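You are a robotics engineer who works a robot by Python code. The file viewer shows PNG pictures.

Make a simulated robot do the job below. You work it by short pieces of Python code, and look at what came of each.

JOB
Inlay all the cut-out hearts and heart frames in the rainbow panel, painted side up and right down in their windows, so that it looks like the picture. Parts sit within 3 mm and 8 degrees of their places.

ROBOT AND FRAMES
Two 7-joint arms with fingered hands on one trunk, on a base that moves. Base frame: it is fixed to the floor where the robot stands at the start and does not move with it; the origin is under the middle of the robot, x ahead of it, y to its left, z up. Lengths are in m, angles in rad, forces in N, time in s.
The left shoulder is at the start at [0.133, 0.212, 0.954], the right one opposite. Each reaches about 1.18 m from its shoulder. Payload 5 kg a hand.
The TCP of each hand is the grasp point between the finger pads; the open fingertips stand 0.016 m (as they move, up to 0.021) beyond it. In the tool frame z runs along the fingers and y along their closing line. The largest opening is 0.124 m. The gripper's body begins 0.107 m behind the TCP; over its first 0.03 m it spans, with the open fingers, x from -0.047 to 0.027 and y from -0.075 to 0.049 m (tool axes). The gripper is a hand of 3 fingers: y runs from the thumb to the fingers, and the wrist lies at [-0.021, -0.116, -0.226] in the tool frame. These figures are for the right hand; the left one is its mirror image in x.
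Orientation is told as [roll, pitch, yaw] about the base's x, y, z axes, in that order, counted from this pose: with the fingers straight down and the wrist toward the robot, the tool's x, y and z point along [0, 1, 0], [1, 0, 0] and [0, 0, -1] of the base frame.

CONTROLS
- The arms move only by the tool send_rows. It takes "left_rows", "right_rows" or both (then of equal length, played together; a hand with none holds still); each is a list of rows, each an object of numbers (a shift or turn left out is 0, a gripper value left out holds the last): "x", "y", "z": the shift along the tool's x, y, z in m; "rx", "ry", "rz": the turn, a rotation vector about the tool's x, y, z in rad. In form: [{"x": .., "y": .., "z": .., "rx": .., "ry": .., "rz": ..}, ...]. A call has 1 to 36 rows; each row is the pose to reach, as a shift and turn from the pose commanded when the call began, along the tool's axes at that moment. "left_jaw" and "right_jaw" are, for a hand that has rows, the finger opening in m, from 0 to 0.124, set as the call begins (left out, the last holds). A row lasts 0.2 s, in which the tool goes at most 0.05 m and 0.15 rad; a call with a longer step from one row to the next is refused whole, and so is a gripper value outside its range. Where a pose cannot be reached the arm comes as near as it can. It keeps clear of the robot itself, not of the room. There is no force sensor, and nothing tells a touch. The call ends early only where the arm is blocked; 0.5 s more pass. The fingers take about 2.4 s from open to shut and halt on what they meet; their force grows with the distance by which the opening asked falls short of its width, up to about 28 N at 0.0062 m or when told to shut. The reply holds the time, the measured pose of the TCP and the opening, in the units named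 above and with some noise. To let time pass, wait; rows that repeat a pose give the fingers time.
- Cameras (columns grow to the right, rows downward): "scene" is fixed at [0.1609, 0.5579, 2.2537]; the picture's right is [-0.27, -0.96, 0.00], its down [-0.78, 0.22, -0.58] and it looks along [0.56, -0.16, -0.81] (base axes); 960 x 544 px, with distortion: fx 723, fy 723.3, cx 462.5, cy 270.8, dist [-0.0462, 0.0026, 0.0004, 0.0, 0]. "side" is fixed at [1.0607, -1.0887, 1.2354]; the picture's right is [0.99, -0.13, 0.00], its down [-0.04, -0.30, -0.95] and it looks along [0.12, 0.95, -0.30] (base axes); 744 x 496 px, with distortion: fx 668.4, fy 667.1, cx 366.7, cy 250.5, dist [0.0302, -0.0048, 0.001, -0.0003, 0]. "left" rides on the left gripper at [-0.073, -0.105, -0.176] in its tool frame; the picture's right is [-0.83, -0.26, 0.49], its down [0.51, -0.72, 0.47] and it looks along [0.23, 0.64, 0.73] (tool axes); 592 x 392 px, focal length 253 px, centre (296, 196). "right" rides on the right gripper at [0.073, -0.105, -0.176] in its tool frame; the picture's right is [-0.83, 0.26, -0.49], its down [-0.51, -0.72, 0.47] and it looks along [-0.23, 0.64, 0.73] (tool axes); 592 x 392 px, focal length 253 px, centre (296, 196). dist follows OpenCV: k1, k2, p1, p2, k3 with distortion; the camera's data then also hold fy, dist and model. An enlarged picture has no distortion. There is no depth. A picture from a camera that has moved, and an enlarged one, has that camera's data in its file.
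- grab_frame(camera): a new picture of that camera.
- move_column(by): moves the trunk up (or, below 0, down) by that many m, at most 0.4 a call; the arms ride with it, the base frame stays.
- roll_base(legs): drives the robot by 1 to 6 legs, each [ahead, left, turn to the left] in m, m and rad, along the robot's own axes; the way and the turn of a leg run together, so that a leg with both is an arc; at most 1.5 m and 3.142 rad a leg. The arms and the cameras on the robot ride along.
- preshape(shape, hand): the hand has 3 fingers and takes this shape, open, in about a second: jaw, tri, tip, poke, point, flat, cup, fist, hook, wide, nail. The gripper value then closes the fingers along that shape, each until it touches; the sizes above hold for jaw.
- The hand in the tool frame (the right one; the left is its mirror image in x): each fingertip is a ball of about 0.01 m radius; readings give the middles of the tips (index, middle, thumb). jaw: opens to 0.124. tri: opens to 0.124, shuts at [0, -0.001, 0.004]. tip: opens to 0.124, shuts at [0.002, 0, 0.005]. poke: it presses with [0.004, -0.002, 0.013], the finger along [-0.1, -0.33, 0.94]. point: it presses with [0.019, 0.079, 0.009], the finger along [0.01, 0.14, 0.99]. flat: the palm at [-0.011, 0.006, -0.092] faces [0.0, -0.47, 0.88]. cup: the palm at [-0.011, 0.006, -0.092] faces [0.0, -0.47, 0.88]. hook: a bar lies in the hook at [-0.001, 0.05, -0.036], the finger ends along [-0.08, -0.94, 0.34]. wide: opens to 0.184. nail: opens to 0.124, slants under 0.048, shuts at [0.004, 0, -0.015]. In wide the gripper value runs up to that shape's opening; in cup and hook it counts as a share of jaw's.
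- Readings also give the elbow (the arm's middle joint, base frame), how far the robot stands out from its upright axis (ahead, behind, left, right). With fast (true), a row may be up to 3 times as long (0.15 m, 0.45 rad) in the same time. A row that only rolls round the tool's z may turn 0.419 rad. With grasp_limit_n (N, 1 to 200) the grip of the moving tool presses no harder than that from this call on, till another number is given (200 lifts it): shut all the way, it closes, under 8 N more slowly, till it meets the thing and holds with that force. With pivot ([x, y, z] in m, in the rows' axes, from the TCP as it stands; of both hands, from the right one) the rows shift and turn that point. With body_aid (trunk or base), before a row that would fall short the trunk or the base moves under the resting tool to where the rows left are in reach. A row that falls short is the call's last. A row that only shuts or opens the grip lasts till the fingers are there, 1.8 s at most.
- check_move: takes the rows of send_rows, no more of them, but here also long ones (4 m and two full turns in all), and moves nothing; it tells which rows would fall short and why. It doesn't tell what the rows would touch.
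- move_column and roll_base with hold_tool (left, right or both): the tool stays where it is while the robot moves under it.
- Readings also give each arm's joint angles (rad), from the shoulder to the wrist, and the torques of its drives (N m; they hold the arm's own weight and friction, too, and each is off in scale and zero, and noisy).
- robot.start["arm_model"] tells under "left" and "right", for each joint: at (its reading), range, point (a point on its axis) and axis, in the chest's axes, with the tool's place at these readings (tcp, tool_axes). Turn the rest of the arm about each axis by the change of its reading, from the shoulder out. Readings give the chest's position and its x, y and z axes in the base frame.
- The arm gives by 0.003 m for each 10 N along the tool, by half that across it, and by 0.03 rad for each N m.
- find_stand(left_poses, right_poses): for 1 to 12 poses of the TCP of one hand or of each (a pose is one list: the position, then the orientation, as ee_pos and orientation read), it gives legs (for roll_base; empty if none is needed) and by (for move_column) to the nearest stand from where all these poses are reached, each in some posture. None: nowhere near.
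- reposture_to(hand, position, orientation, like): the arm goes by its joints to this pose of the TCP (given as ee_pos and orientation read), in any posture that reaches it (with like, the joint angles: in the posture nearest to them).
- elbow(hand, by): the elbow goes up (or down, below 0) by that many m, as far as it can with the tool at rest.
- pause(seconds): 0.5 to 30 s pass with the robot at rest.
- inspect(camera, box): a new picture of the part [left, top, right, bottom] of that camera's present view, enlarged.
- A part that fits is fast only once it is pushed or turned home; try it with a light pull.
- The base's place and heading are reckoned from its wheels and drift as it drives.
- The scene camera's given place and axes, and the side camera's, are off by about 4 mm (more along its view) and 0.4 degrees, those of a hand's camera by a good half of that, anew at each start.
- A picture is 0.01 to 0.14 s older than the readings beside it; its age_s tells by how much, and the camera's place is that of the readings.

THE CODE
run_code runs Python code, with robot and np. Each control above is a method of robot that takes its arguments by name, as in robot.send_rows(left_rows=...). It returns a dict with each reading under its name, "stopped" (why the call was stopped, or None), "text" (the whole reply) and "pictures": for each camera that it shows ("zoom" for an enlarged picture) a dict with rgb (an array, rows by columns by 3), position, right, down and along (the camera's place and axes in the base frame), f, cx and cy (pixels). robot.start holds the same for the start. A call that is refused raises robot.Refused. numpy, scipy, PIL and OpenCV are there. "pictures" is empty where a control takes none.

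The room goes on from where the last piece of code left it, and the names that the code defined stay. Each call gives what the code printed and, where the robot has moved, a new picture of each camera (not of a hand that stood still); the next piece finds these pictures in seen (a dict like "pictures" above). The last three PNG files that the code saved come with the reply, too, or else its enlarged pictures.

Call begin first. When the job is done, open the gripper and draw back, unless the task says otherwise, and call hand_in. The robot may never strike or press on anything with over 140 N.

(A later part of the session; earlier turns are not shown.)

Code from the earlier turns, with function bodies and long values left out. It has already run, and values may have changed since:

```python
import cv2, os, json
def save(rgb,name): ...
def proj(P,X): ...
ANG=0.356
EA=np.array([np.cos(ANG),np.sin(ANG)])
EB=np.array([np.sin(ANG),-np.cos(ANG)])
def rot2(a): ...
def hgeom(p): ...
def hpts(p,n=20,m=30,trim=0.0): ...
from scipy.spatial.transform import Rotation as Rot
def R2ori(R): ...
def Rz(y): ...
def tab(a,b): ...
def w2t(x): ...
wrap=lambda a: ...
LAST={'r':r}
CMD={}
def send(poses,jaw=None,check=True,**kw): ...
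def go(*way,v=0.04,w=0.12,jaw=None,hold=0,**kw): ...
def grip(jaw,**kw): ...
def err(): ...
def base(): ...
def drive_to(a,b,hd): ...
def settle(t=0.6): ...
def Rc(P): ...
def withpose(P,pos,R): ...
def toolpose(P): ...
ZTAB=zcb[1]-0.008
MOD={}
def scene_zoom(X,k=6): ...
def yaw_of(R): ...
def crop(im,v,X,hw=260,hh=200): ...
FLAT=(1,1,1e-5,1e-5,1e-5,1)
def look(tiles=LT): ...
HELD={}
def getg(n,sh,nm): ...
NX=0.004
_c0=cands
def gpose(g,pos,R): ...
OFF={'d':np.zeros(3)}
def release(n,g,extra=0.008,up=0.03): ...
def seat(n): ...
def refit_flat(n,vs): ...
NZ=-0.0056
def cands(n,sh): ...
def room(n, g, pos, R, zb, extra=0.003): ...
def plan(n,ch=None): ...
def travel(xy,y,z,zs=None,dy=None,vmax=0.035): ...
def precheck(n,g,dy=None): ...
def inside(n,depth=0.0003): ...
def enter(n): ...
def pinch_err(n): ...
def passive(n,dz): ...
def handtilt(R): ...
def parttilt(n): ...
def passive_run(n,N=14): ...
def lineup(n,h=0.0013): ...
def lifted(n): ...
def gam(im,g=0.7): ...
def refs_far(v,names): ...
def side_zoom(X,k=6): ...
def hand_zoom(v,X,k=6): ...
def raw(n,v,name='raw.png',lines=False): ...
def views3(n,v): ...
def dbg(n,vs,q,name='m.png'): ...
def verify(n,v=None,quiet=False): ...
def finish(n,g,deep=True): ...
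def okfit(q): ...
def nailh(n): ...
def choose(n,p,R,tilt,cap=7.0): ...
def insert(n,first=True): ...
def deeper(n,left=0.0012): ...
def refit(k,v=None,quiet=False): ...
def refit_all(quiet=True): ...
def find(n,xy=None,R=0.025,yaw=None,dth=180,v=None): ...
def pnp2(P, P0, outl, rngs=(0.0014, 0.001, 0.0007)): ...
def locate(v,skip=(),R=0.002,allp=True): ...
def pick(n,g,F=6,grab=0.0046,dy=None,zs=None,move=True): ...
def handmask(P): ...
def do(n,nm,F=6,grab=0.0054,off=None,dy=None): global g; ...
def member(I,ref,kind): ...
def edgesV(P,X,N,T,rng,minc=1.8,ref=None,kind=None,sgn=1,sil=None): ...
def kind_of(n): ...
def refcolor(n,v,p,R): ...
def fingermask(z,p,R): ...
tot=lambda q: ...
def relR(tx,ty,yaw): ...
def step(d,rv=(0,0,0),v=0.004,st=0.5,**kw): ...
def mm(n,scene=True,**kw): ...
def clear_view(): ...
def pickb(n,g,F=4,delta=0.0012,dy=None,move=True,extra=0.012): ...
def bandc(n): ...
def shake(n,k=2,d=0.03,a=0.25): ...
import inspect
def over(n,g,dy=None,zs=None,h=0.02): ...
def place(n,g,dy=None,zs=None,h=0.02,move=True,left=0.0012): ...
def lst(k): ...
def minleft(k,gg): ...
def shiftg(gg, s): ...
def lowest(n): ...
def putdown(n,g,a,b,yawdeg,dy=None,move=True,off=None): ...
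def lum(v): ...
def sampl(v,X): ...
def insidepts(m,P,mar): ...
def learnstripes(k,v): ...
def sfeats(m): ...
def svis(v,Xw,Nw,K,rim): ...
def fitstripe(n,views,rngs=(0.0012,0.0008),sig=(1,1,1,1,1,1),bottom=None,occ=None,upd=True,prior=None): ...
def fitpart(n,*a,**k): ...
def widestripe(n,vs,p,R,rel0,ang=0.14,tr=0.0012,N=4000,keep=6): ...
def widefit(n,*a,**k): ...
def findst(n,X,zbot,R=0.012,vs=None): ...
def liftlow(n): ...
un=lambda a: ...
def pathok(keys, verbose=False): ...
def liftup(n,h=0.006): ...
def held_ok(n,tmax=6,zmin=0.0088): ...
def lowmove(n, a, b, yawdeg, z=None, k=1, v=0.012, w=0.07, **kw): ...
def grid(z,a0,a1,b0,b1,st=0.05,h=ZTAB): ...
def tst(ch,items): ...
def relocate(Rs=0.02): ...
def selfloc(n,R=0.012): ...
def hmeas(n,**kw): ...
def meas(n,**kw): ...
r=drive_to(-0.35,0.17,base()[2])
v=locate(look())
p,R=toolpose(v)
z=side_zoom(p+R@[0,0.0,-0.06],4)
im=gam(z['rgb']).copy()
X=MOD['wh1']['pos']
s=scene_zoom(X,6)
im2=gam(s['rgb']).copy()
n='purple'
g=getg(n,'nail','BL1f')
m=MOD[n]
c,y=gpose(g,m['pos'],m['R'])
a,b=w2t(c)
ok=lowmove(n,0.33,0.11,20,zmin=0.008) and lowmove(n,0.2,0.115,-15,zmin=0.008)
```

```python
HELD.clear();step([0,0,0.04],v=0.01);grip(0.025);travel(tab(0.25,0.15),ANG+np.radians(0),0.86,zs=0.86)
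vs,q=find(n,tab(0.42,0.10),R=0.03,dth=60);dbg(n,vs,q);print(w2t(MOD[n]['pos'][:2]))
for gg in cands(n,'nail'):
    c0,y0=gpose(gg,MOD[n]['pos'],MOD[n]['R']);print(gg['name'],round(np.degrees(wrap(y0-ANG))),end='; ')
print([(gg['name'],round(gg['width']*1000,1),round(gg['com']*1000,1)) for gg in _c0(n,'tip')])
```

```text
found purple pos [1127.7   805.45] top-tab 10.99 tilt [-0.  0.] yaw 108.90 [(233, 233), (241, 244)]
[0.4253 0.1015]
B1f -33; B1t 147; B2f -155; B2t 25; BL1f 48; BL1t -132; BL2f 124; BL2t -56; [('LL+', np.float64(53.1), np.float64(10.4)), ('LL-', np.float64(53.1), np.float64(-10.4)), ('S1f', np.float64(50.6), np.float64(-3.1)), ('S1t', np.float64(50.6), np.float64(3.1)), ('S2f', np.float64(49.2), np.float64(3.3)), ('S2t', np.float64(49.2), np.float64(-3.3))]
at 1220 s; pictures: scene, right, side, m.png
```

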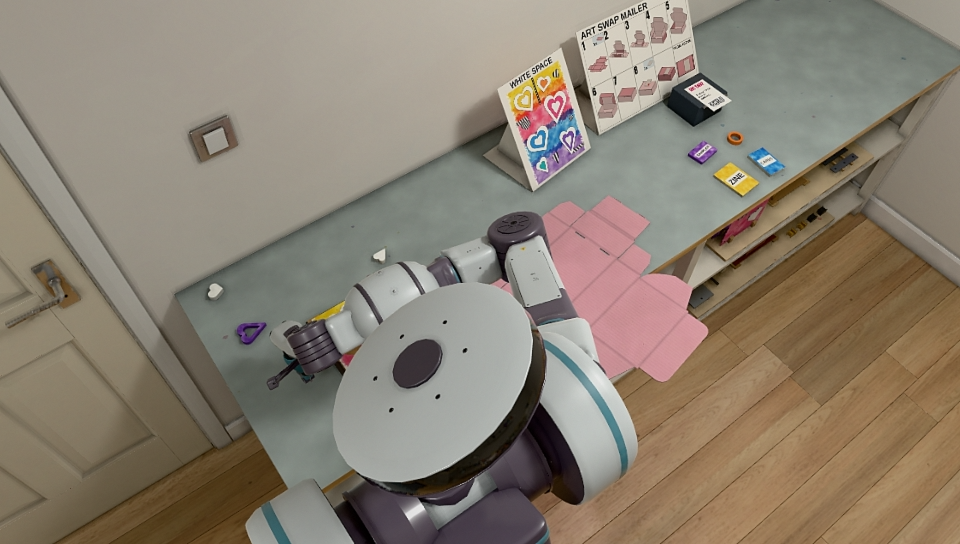

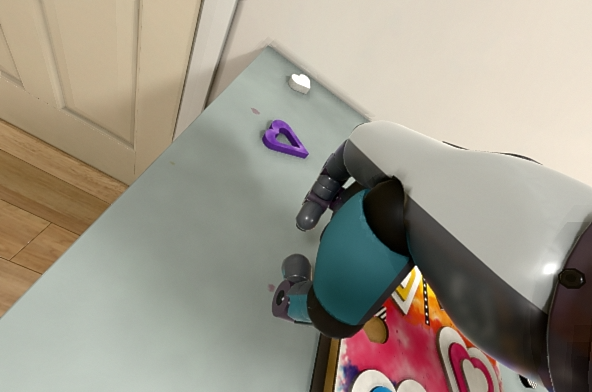

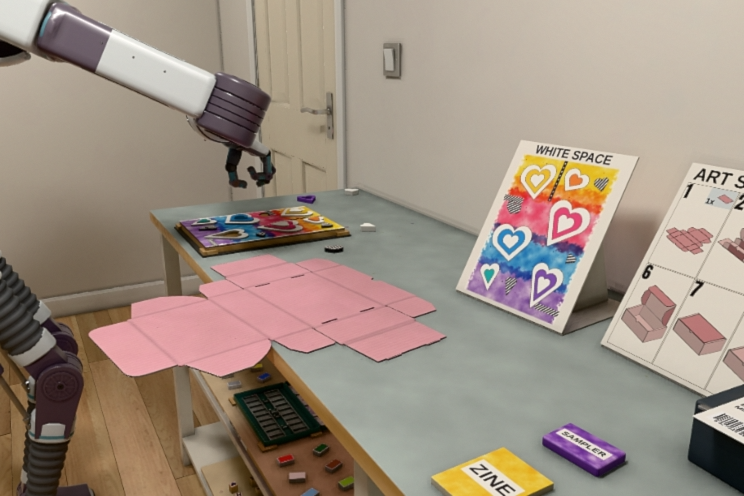

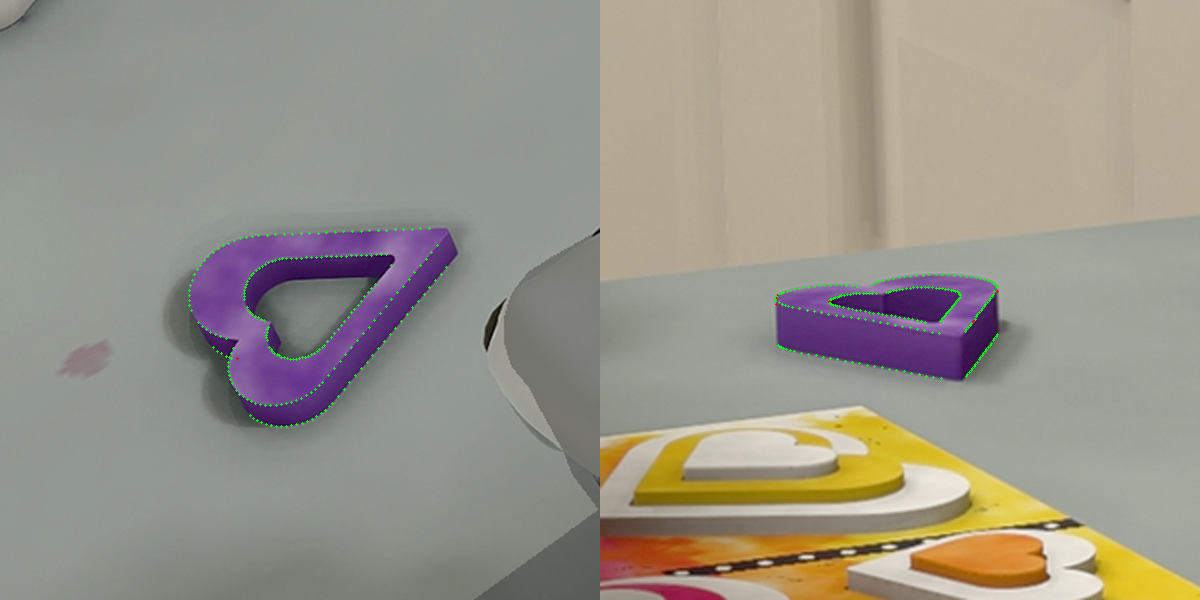

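```python
for w in (0.04,0.044,0.0478,0.051,0.055,0.06):
    grip(w);r=settle(0.6);print(w,r['right_grip_width'],r['right_fingertips'])
grip(0.04);settle(0.5);r=grip(0.0478);r=settle(0.5);print(r['right_grip_width'],r['right_fingertips'])
```

```text
0.04 0.0404 [[0.0037, 0.0295, -0.0151], [-0.0126, -0.0045, -0.0565], [0.0032, -0.0306, -0.0172]]
0.044 0.0437 [[0.0044, 0.032, -0.0147], [-0.0126, -0.0045, -0.0565], [0.0033, -0.0318, -0.0165]]
0.0478 0.048 [[0.0033, 0.0346, -0.0146], [-0.0126, -0.0045, -0.0565], [0.0027, -0.034, -0.017]]
0.051 0.0506 [[0.0033, 0.0348, -0.012], [-0.0126, -0.0045, -0.0565], [0.0026, -0.0361, -0.0134]]
0.055 0.055 [[0.0012, 0.0364, -0.0097], [-0.0126, -0.0045, -0.0565], [0.0016, -0.0377, -0.0103]]
0.06 0.0601 [[0.0005, 0.0394, -0.0045], [-0.0126, -0.0045, -0.0565], [0.0011, -0.0416, -0.0065]]
0.0483 [[0.0036, 0.0332, -0.0152], [-0.0129, -0.0036, -0.0564], [0.0025, -0.0351, -0.0159]]
at 1231 s; pictures: scene, right, side
```

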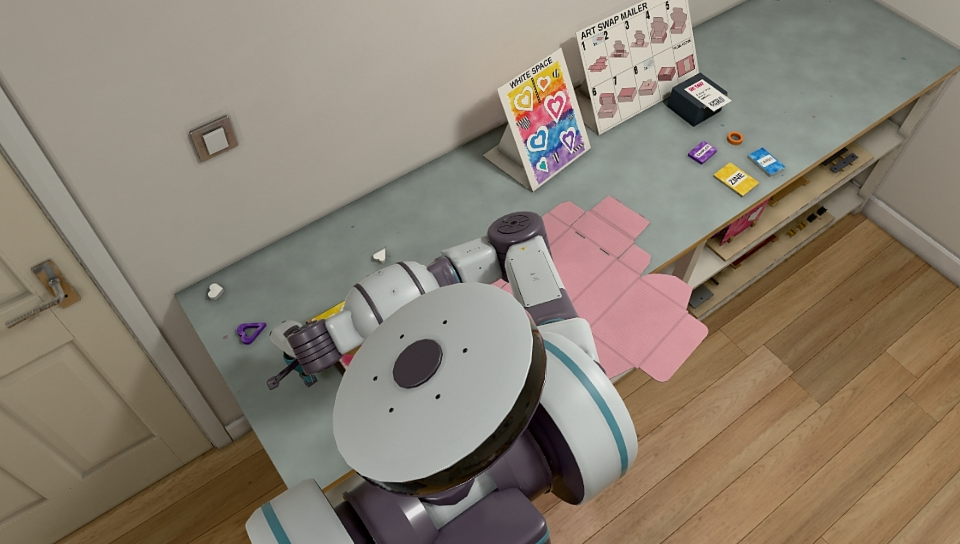

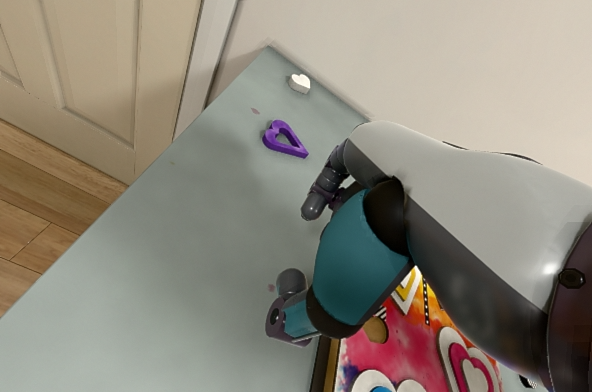

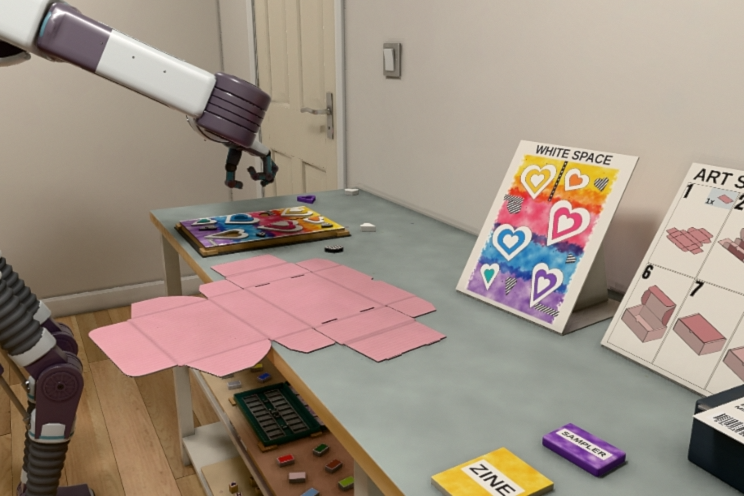

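```python
def cands(n,sh):
    if sh!='nail': return _c0(n,sh)
    o=[dict(g,sh='nail') for g in _c0(n,'tip') if g['width']<0.051]
    for g in o: g['width']+=0.0011
    return o+(bandc(n) if MOD[n]['hole'] is not None else [])
def release(n,g,extra=0.008,up=0.03):
    grip(min(g['width']+extra,0.0476));settle(0.5);HELD.clear()
    step([0,0,0.010],v=0.003,st=0);step([0,0,up-0.010],v=0.01)
src=inspect.getsource(pick).replace('0.049)','0.0478)').replace("g['width']-0.011","g['width']-0.013");exec(src)
g=shiftg(getg(n,'nail','S2t'),0.001);OFF['d']=np.array([-0.004,0.003,0.0004])
pick(n,g,F=7,grab=0.0055,zs=0.86)
if held_ok(n,zmin=0.008):
    step([0,0,0.002],v=0.002);ok=lowmove(n,0.33,0.115,25,zmin=0.008)
```

```text
seen (0.08, 146, 147, 149) ([(171, 171), (86, 86), (240, 243)], array([0. , 0. , 0.2])) [-3.9  2.3  0. ]
over (0.08, 127, 131, 137) [-0.7 -0.3  4.2] [-3.3  2.4  0.1]
grab depth 5.8
grip 0.0423 of 0.0503
pos [1127.79  804.77] top-tab 11.24 tilt [0.6  0.06] yaw 109.91 [(91, 123), (5, 19), (121, 141)] rel [  2.87  -5.64 -11.63] tilt(tool) [-0.43  0.81] yaw 25.45
pos [1127.38  804.61] top-tab 15.03 tilt [-0.59  1.48] yaw 111.05 [(122, 126), (14, 22), (123, 127)] rel [ 2.51 -4.48 -9.65] tilt(tool) [1.42 0.87] yaw 24.29 0.0419
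   hold: tilt 1.7 top at pinch -9.55 ok
[0.3298 0.1162] bottom 5.1 [(121, 127), (1, 4), (160, 160)] 0 rel [ 2.35 -4.16 -9.14] tilt(tool) [1.93 0.78] yaw 24.07 0.0419
   hold: tilt 2.1 top at pinch -9.03 ok
at 1246 s; pictures: scene, right, side, pick.png, m.png
```

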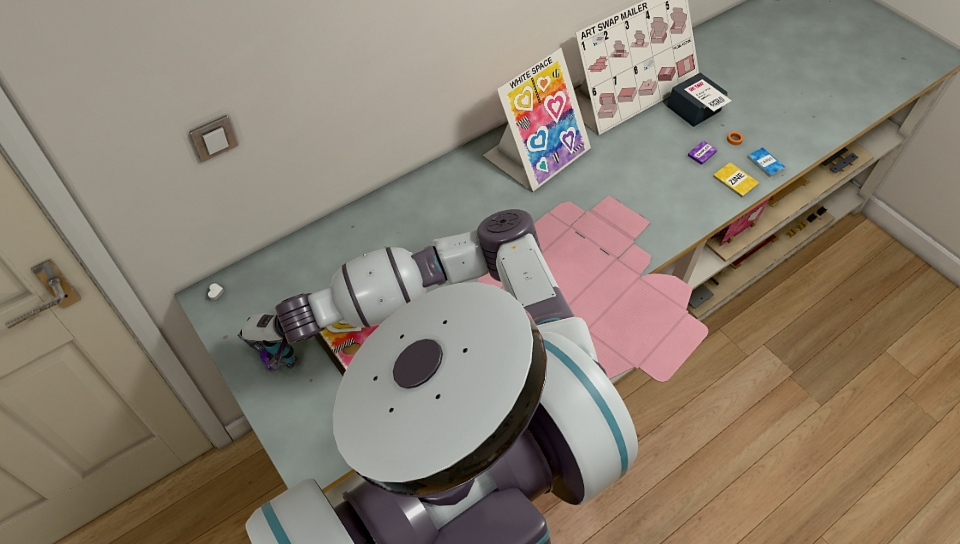

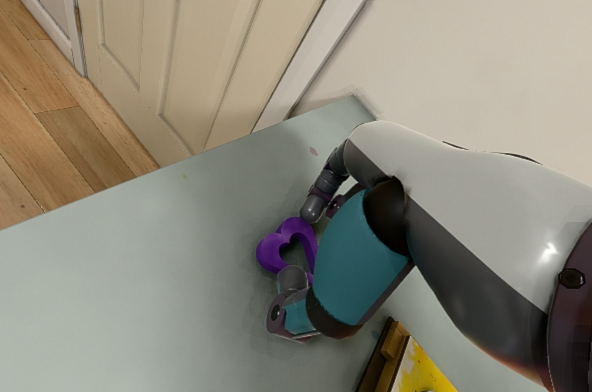

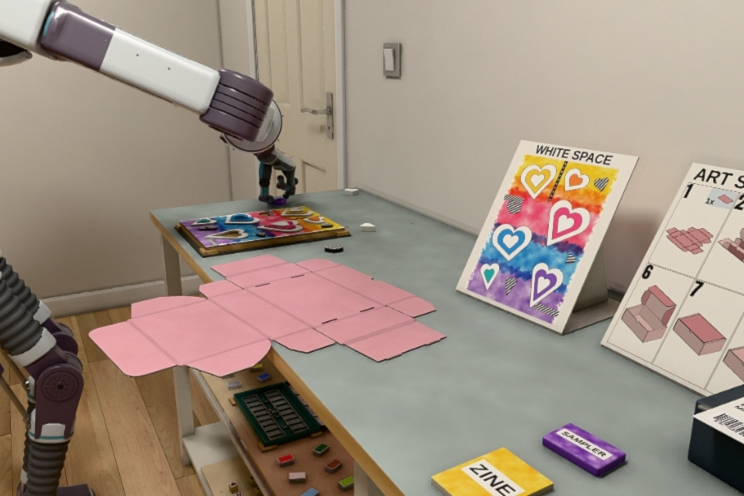

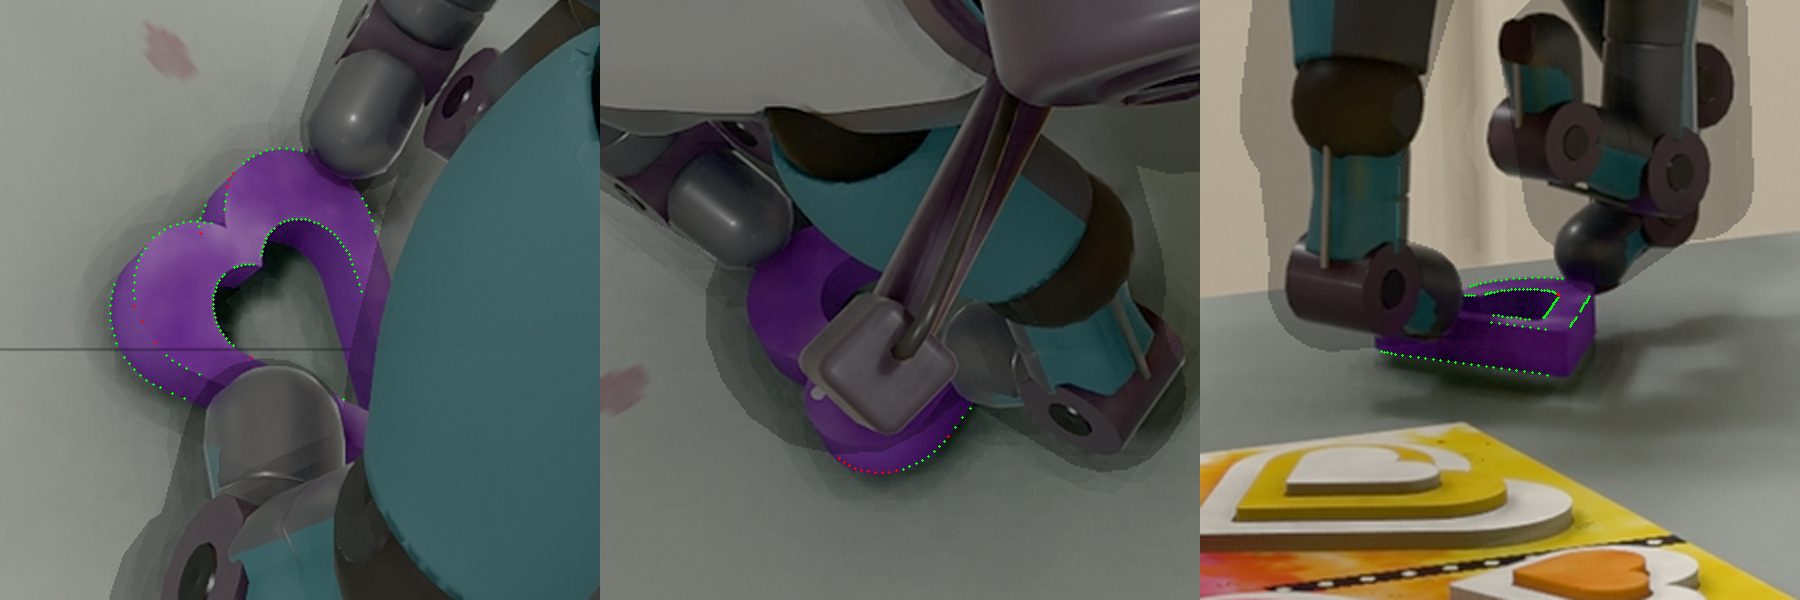

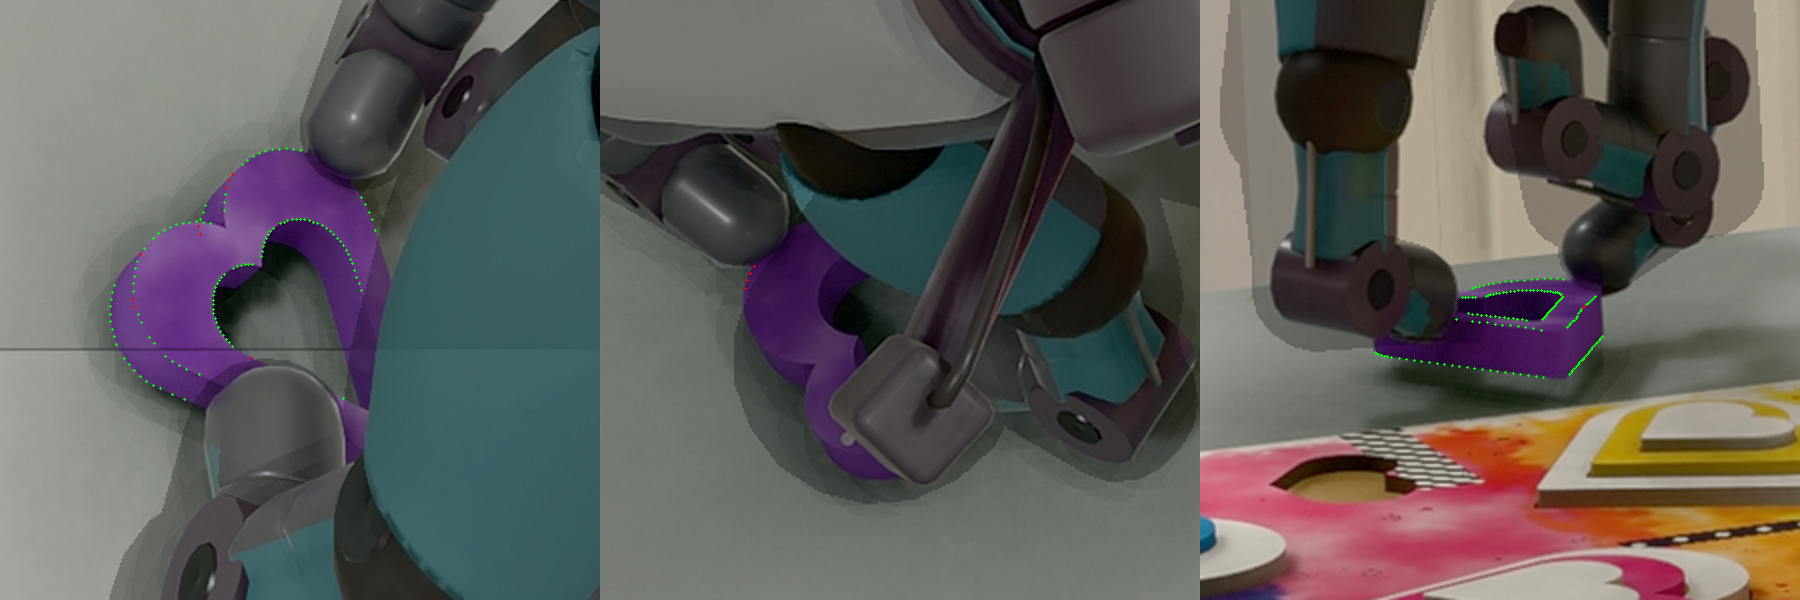

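```python
ok=lowmove(n,0.19,0.115,0,zmin=0.008) and lowmove(n,0.19,0.115,-45,zmin=0.008)
if ok: putdown(n,g,0,0,0,move=False)
```

```text
[0.1921 0.1143] bottom 4.4 [(120, 125), (2, 7), (182, 190)] 100 rel [ 2.67 -3.72 -9.09] tilt(tool) [2.66 1.18] yaw 24.97 0.0418
   hold: tilt 2.9 top at pinch -8.95 ok
[0.1885 0.1157] bottom 4.0 [(106, 112), (8, 10), (149, 151)] 225 rel [ 2.81 -3.75 -9.3 ] tilt(tool) [2.9  1.47] yaw 24.68 0.0418
   hold: tilt 3.3 top at pinch -9.14 ok
pos [910.79 709.6 ] top-tab 16.39 tilt [2.48 2.04] yaw 41.00 [(106, 110), (9, 9), (118, 120)] (0.11, 226, 228, 241) bottom 4.0..7.3 rel [ 2.82 -3.76 -9.31] tilt(tool) [2.91 1.47] yaw 24.68
down pos [910.73 710.17] top-tab 10.98 tilt [-0.  0.] yaw 41.42 [(165, 167), (37, 42), (228, 230)]
at 1261 s; pictures: scene, right, side, m.png
```

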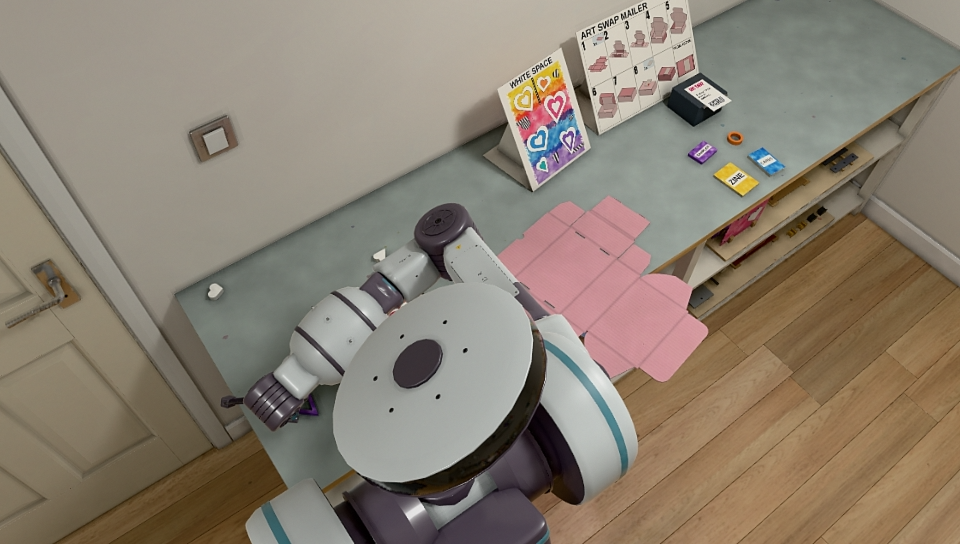

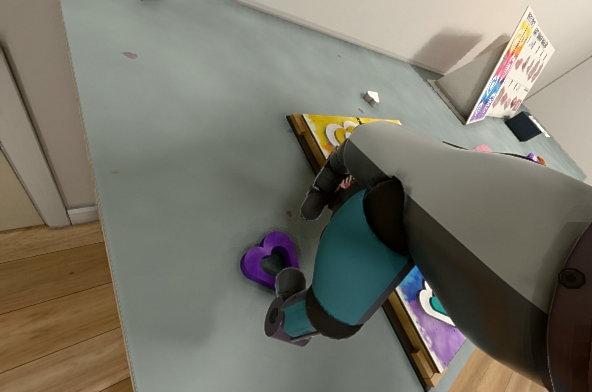

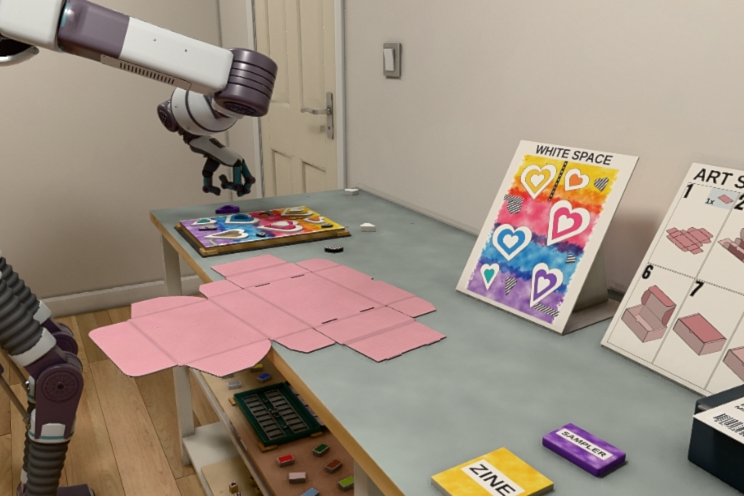

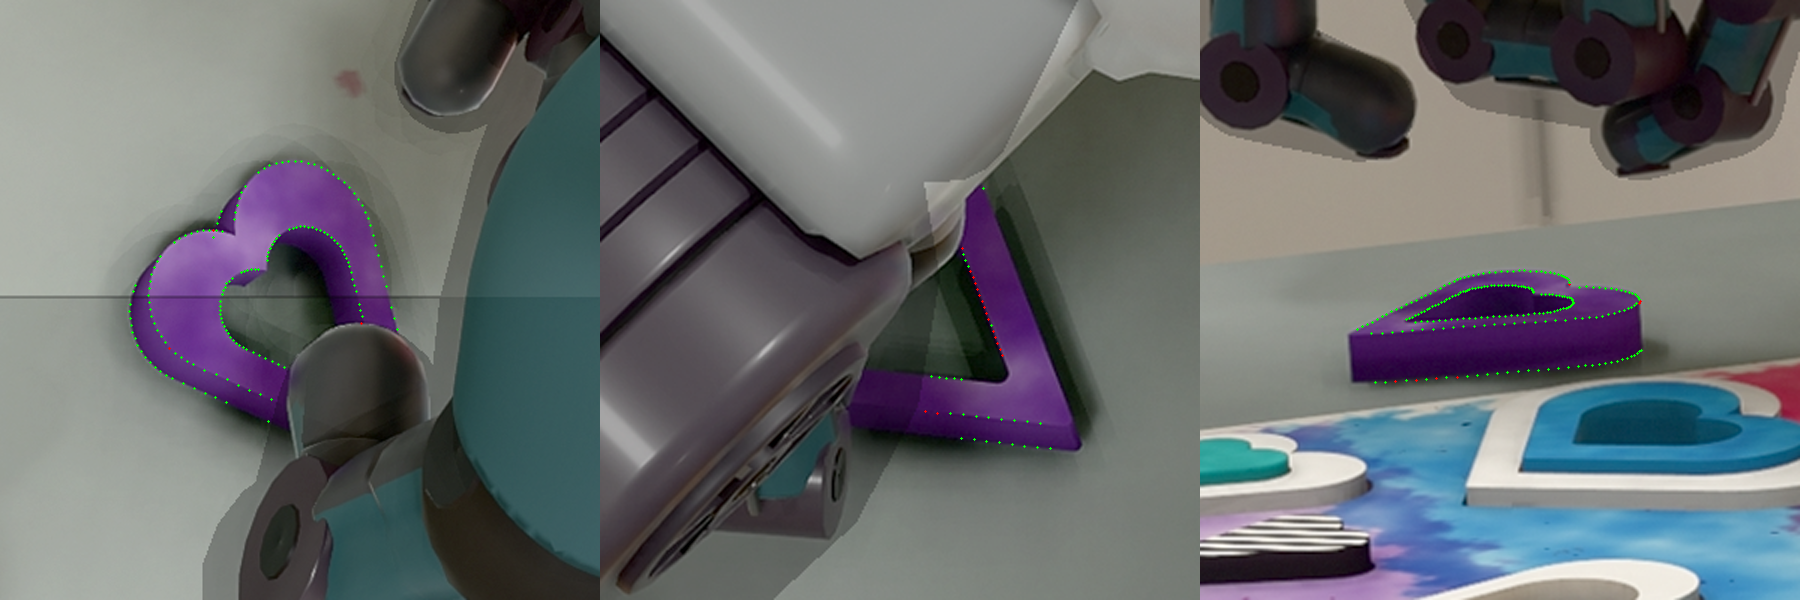

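```python
n='wh1';m=MOD[n];hg=hgeom(m['outer']);t,Nn=hg[0],hg[9];d=(Nn-t)/np.linalg.norm(Nn-t);xs=np.array([-d[1],d[0]])
P=hpts(m['outer'],40,120)[0];k=abs((P-Nn)@xs)<0.0045;far=((P[k]-t)@d).max();wd=far-0.0008
g=dict(name='TN',sh='nail',c=t+d*(0.0008+wd/2),ang=np.arctan2(d[1],d[0]),width=wd,com=0.0);y=yaw_of(m['R'])+g['ang'];print('width',wd,np.linalg.norm(Nn-t),'yaw',np.degrees(wrap(y-ANG)))
RL=Rz(y)@Rot.from_rotvec([0,np.radians(-12),0]).as_matrix()
if (RL@[0,0,-1])[:2]@EA>0: RL=Rz(y)@Rot.from_rotvec([0,np.radians(12),0]).as_matrix()
def tcp_at(h):
    c=m['pos'][:2]+rot2(yaw_of(m['R']))@g['c'];return np.r_[c,m['pos'][2]+h]-RL@np.array([NX,0,NZ])
p=tcp_at(-0.0055)
for nm,q_,r_ in (('index PIP',[0.004,0.063,-0.05],0.013),('middle PIP',[-0.016,0.042,-0.035],0.013),('knuckle',[-0.018,0.04,-0.1],0.018),('body',[-0.047,0.02,-0.12],0.0),('wrist',[-0.021,-0.116,-0.226],0.07)):
    print(nm,'a max %.3f'%(w2t((p+RL@q_)[:2])[0]+r_))
grip(wd+0.008);OFF['d']=np.array([-0.0045,0.003,0.0002])
travel(tab(0.45,0.13),y,0.84,zs=0.86);print(LAST['r']['right_elbow'])
ph=tcp_at(0.008)-OFF['d'];go((ph+np.r_[-0.04*EA,0.004],RL),v=0.02,w=0.08);go((ph,RL),v=0.008);settle(0.6)
v=look();v=withpose(v,v['position']+OFF['d'],Rc(v));p0,Ra=m['pos'].copy(),m['R'].copy();q=fitpart(n,[v],(0.003,0.002,0.001),FLAT,bottom=True);dd=p0-m['pos'];print(q['good'],dd*1000);dbg(n,[v],q);m['pos'],m['R']=p0,Ra
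save(np.hstack([gam(crop(z['rgb'],z,p0+[0,0,0.04],330,245)) for z in (scene_zoom(p0+[0,0,0.04],4),side_zoom(p0+[0,0,0.04],4))]),'a.png')
```

```text
width 0.032560261867436206 0.028295332541974628 yaw 65.57434231394483
index PIP a max 0.607
middle PIP a max 0.619
knuckle a max 0.613
body a max 0.608
wrist a max 0.579
[1.0222, 0.2966, 1.2485]
[(73, 105)] [-0.3598 -0.0656  0.0002]
at 1275 s; pictures: scene, right, side, m.png, a.png
```

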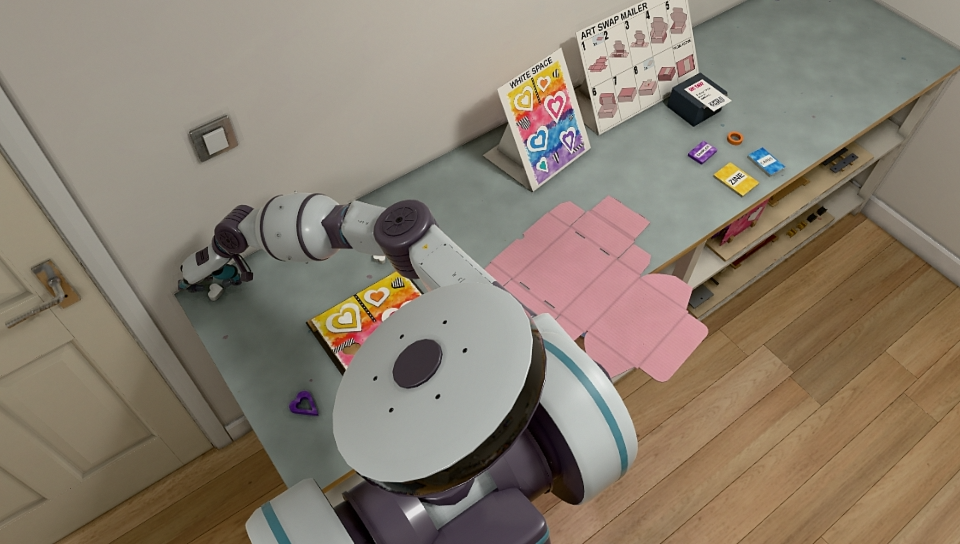

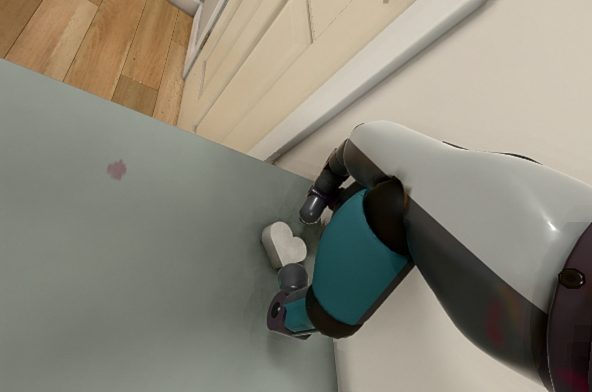

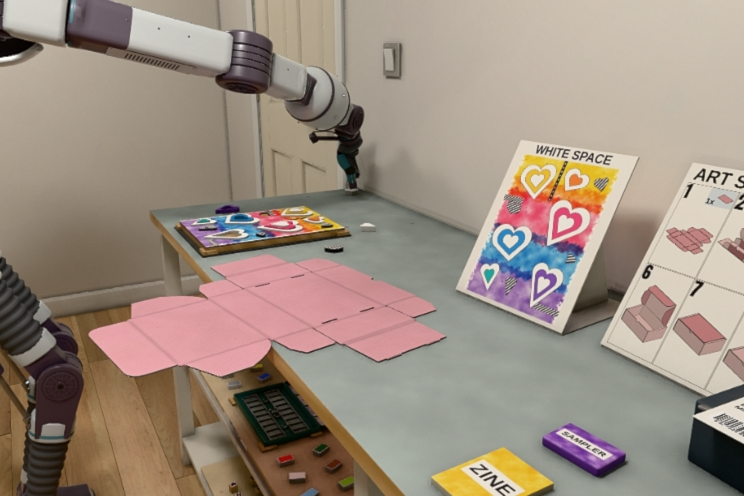

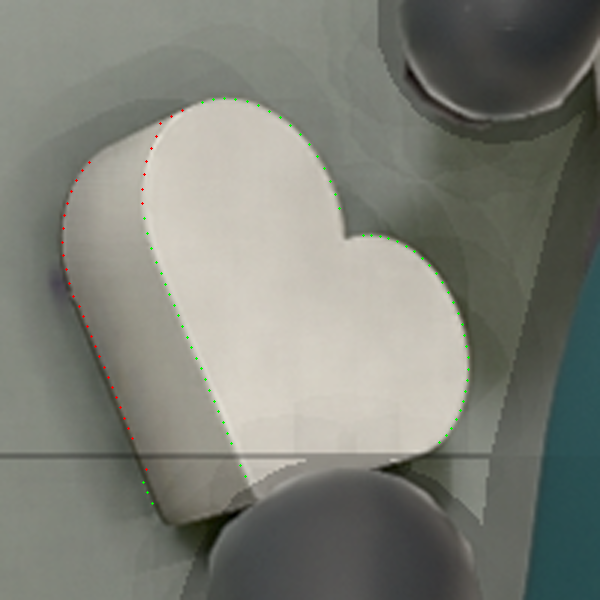

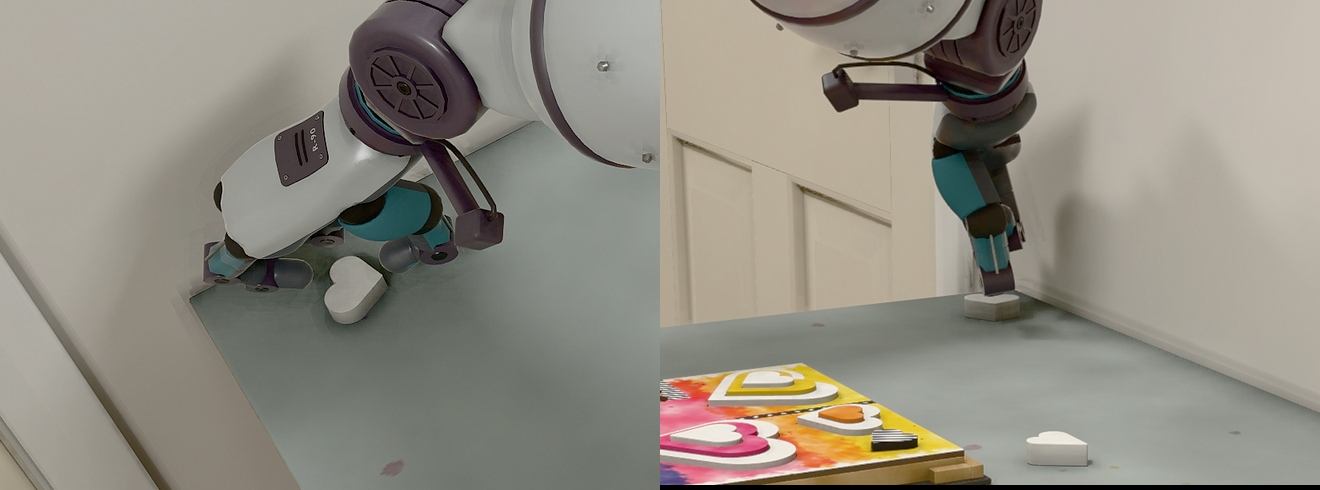

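```python
OFF['d'][:2]+=dd[:2];p=v['rep'][0]+OFF['d'];step(tcp_at(-0.0057)-p,v=0.003)
grip(0.0,grasp_limit_n=6);r=settle(1.0);print(r['right_grip_width'])
step([0,0,0.004],v=0.002);print(LAST['r']['right_grip_width'])
def glide(dab,dyaw=0,v=0.008,w=0.06):
    p0,Ra=CMD['p'].copy(),CMD['R'].copy();d=np.r_[EA*dab[0]+EB*dab[1],0];nn=max(4,int(np.ceil(1.57*max(np.linalg.norm(d)/v,abs(dyaw)/w))));s=(1-np.cos(np.pi*np.arange(1,nn+1)/nn))/2
    send([(p0+d*t,Rot.from_euler('z',dyaw*t).as_matrix()@Ra) for t in s]);return settle(0.5)['right_grip_width']
w0=LAST['r']['right_grip_width']
if w0>0.015:
    w=glide((-0.1,0.04));print(w)
    if w>w0-0.004: print(glide((-0.135,0.005),np.radians(-45)))
```

```text
0.0247
0.0246
0.0246
0.0237
at 1291 s; pictures: scene, right, side
```

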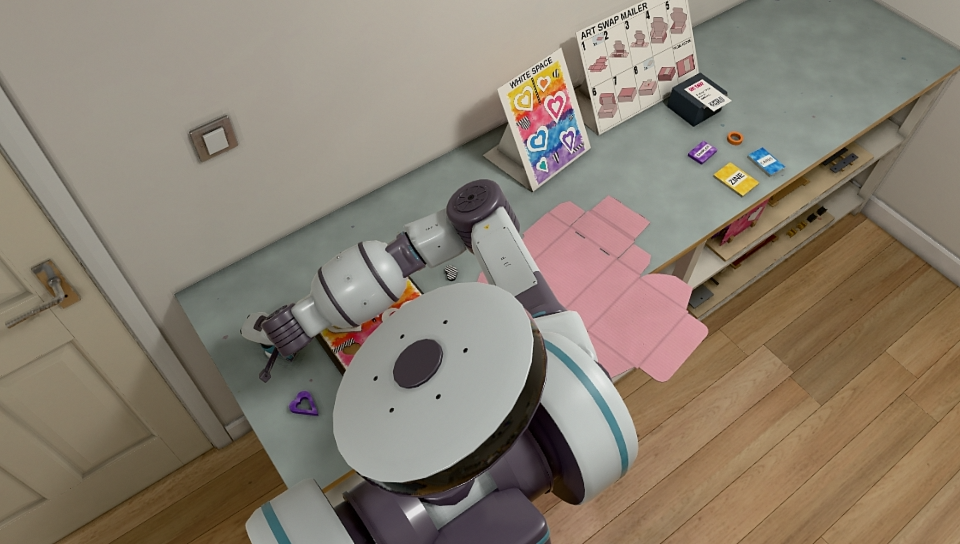

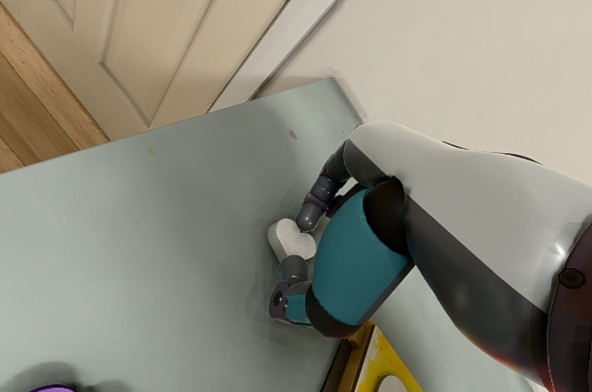

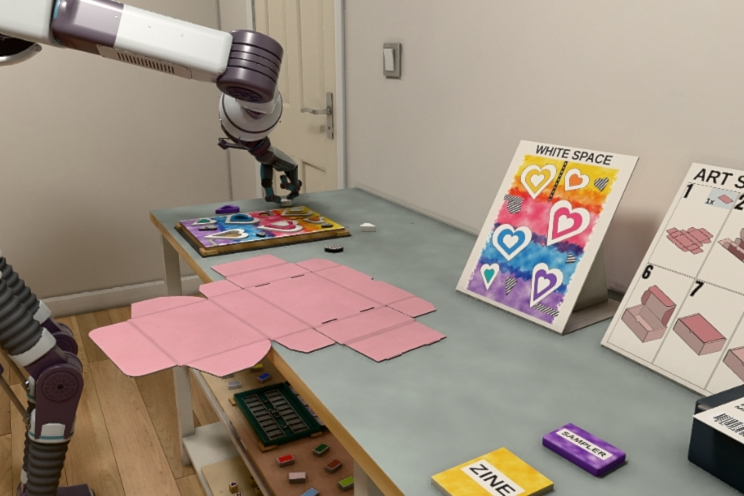

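```python
print(glide((-0.02,0.0)));step([0,0,-0.003],v=0.002);release(n,g,0.006,up=0.04)
travel(tab(0.22,0.15),ANG+np.radians(35),0.90,zs=0.90)
r=drive_to(-0.42,0.17,base()[2]);r=drive_to(-0.42,0.43,base()[2]);print(r['stopped'],base(),w2t(base()[:2]))
CMD['R']=Rz(R2ori(CMD['R'])[2]);OFF['d']=np.array([-0.002,0.004,0.0004])
vs,q=find(n,tab(0.32,0.128),R=0.02,yaw=yaw_of(m['R'])-np.radians(45),dth=32);dbg(n,vs,q);print(w2t(m['pos'][:2]))
travel(tab(0.22,0.50),ANG+np.radians(70),0.865,zs=0.89);v=relocate(0.02);OFF['pan']=OFF['d'].copy();OFFM=OFF['d'].copy()
for k in ['st4','purple','wh1']: lst(k)
```

```text
0.0236
None [0.4517 0.1989 0.352 ] [-0.4197  0.4345]
found wh1 pos [1043.03  747.9 ] top-tab 14.00 tilt [ 0. -0.] yaw 48.45 [(125, 128), (142, 153)]
[0.3259 0.126 ]
relocated (0.18, 1676, 1781, 1795) [-3.8  6.9  0.3] rot err deg [-0.01  0.08 -0.01]
   st4 LL+ 154 -> 77 w 41.8 com 1.3 room 50 None / 15 Fb OK
   st4 LL- -26 -> -103 w 41.8 com -1.3 room 50 None / 16 Fb row 26 (row 26: joint 6, 7 at its end (1 is at the shoulder); short b
   purple S1f -100 -> -125 w 51.7 com -3.1 room 50 None / -4 Fc row 10, 11, 12, 13, 14, 15, 16, 17, 18 (row 10: joint 2, 6 at its end
   purple S1t 80 -> 55 w 51.7 com 3.1 room 50 None / -4 Fc OK
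   purple S2f 137 -> 113 w 50.3 com 3.3 room 50 None / -4 Fc OK
   purple S2t -43 -> -67 w 50.3 com -3.3 room 50 None / -4 Fc OK
   purple B1f -100 -> -125 w 7.6 com 0.0 room 50 None / -4 Fc row 10, 11, 12, 13, 14, 15, 16, 17, 18 (row 10: joint 2, 6, 7 at its
   purple B1t 80 -> 55 w 7.6 com 0.0 room 50 None / -4 Fc OK
   purple B2f 137 -> 113 w 6.7 com 0.0 room 50 None / -3 Fc OK
   purple B2t -43 -> -67 w 6.7 com 0.0 room 50 None / -3 Fc OK
   purple BL1f -19 -> -44 w 14.4 com -2.6 room 42 wh1 / -3 Fc OK
   purple BL1t 161 -> 136 w 14.4 com -2.6 room 43 wh1 / -3 Fc OK
   purple BL2f 57 -> 32 w 14.3 com 3.9 room 50 None / -3 Fc OK
   purple BL2t -123 -> -148 w 14.3 com 3.9 room 50 None / -3 Fc row 9, 10, 11, 12, 13, 14 (row 9: joint 2, 6, 7 at its end (1 is at t
   wh1 LL+ 112 -> 101 w 41.3 com 2.7 room 50 None / -3 blue OK
   wh1 LL- -68 -> -79 w 41.3 com -2.7 room 50 None / -3 blue row 10, 11, 12, 13 (row 10: joint 2 at its end (1 is at the shoulder)
   wh1 S1f -110 -> -121 w 36.4 com 4.1 room 50 None / -6 blue row 9, 10, 11, 12, 13, 14, 15, 16, 17, 18, 19, 20 (row 9: joint 2 at
   wh1 S1t 70 -> 59 w 36.4 com -4.1 room 50 None / -6 blue OK
   wh1 S2f 170 -> 159 w 32.5 com -7.0 room 50 None / -6 blue row 9, 10, 11, 12, 13, 14, 15 (row 9: joint 2 at its end (1 is at the
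   wh1 S2t -10 -> -21 w 32.5 com 7.0 room 50 None / -5 blue OK
at 1311 s; pictures: scene, right, left, side, m.png
```

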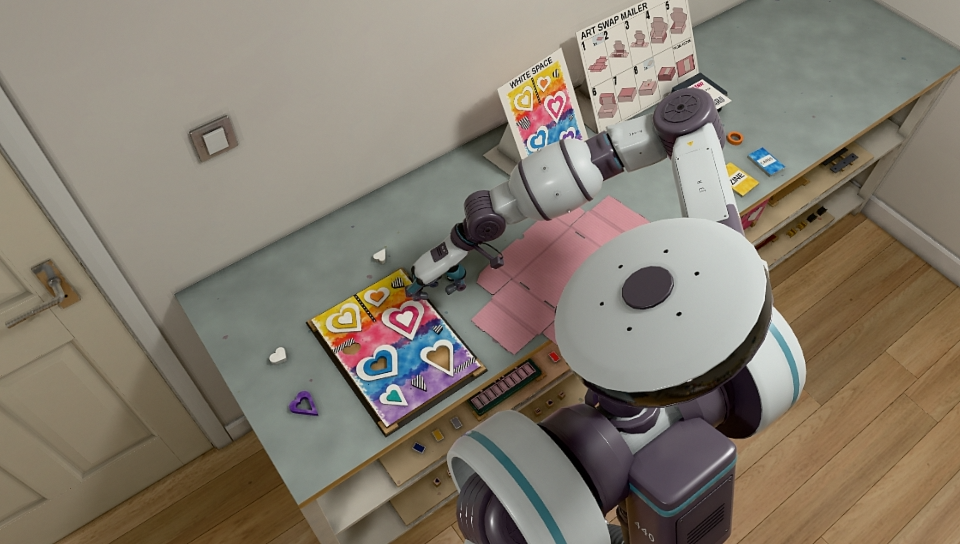

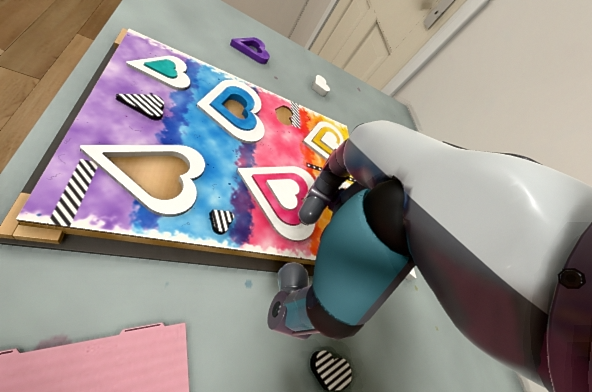

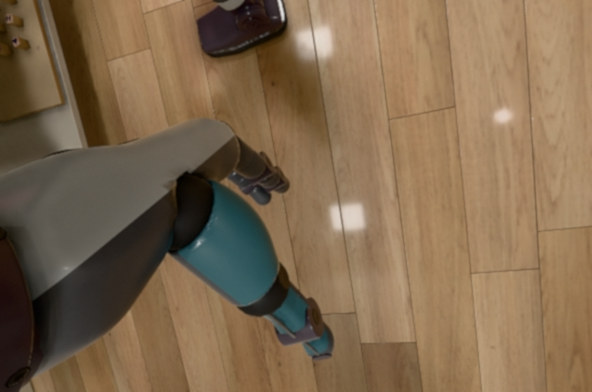

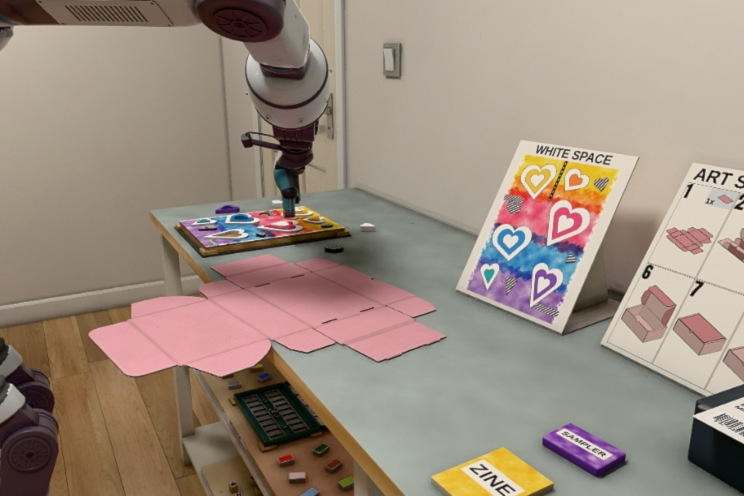

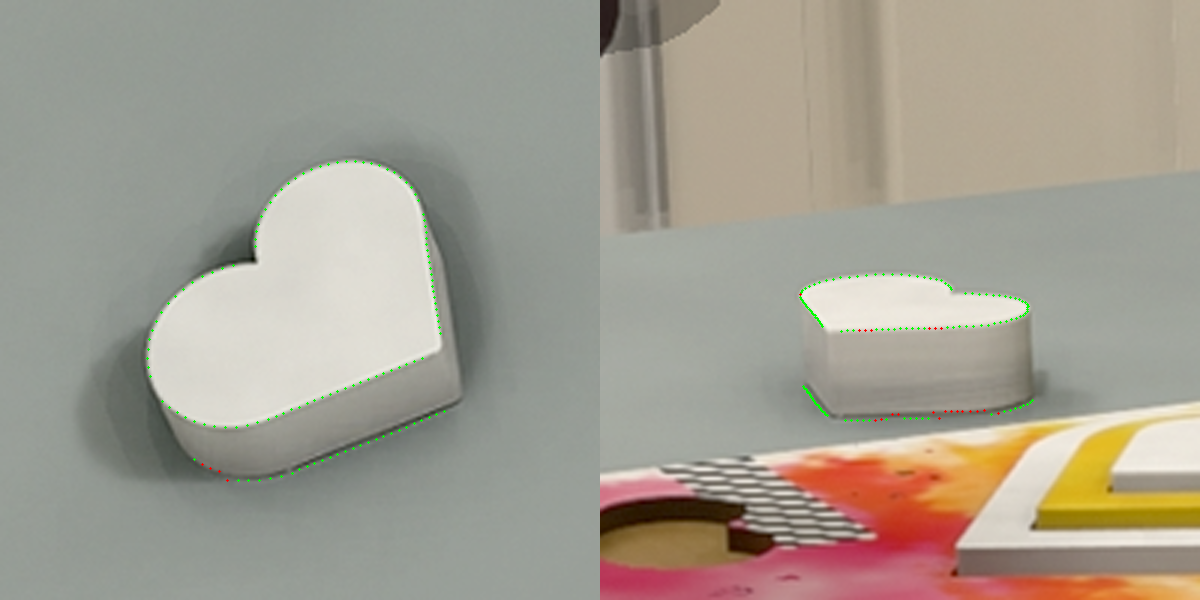

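```python
n='wh1';g=shiftg(getg(n,'nail','LL+'),0.0005);refit_all();OFF['d']=OFFM+[0,-0.0035,0]
pick(n,g,F=7,grab=0.0059);held_ok(n)
```

```text
seen (0.22, 264, 316, 332) ([(76, 104), (108, 128), (108, 153)], array([ 0.1,  0. , -2.2])) [-4.4  4.9  1. ]
over (0.16, 291, 312, 323) [0.1 1.3 3.8] [-4.8  4.6  0.3]
grab depth 6.2
grip 0.0338 of 0.0413
pos [1042.77  747.65] top-tab 14.00 tilt [-1.4  -0.28] yaw 50.94 [(66, 86), (61, 104), (56, 84)] rel [  6.44  -0.19 -10.13] tilt(tool) [1.25 0.52] yaw 171.23
pos [1042.84  747.46] top-tab 18.26 tilt [-2.87 -0.58] yaw 51.28 [(71, 86), (76, 106), (60, 92)] rel [ 6.65 -0.2  -9.72] tilt(tool) [2.59 1.19] yaw 170.93 0.0332
   hold: tilt 2.8 top at pinch -9.83 ok
at 1325 s; pictures: scene, right, side, pick.png
```

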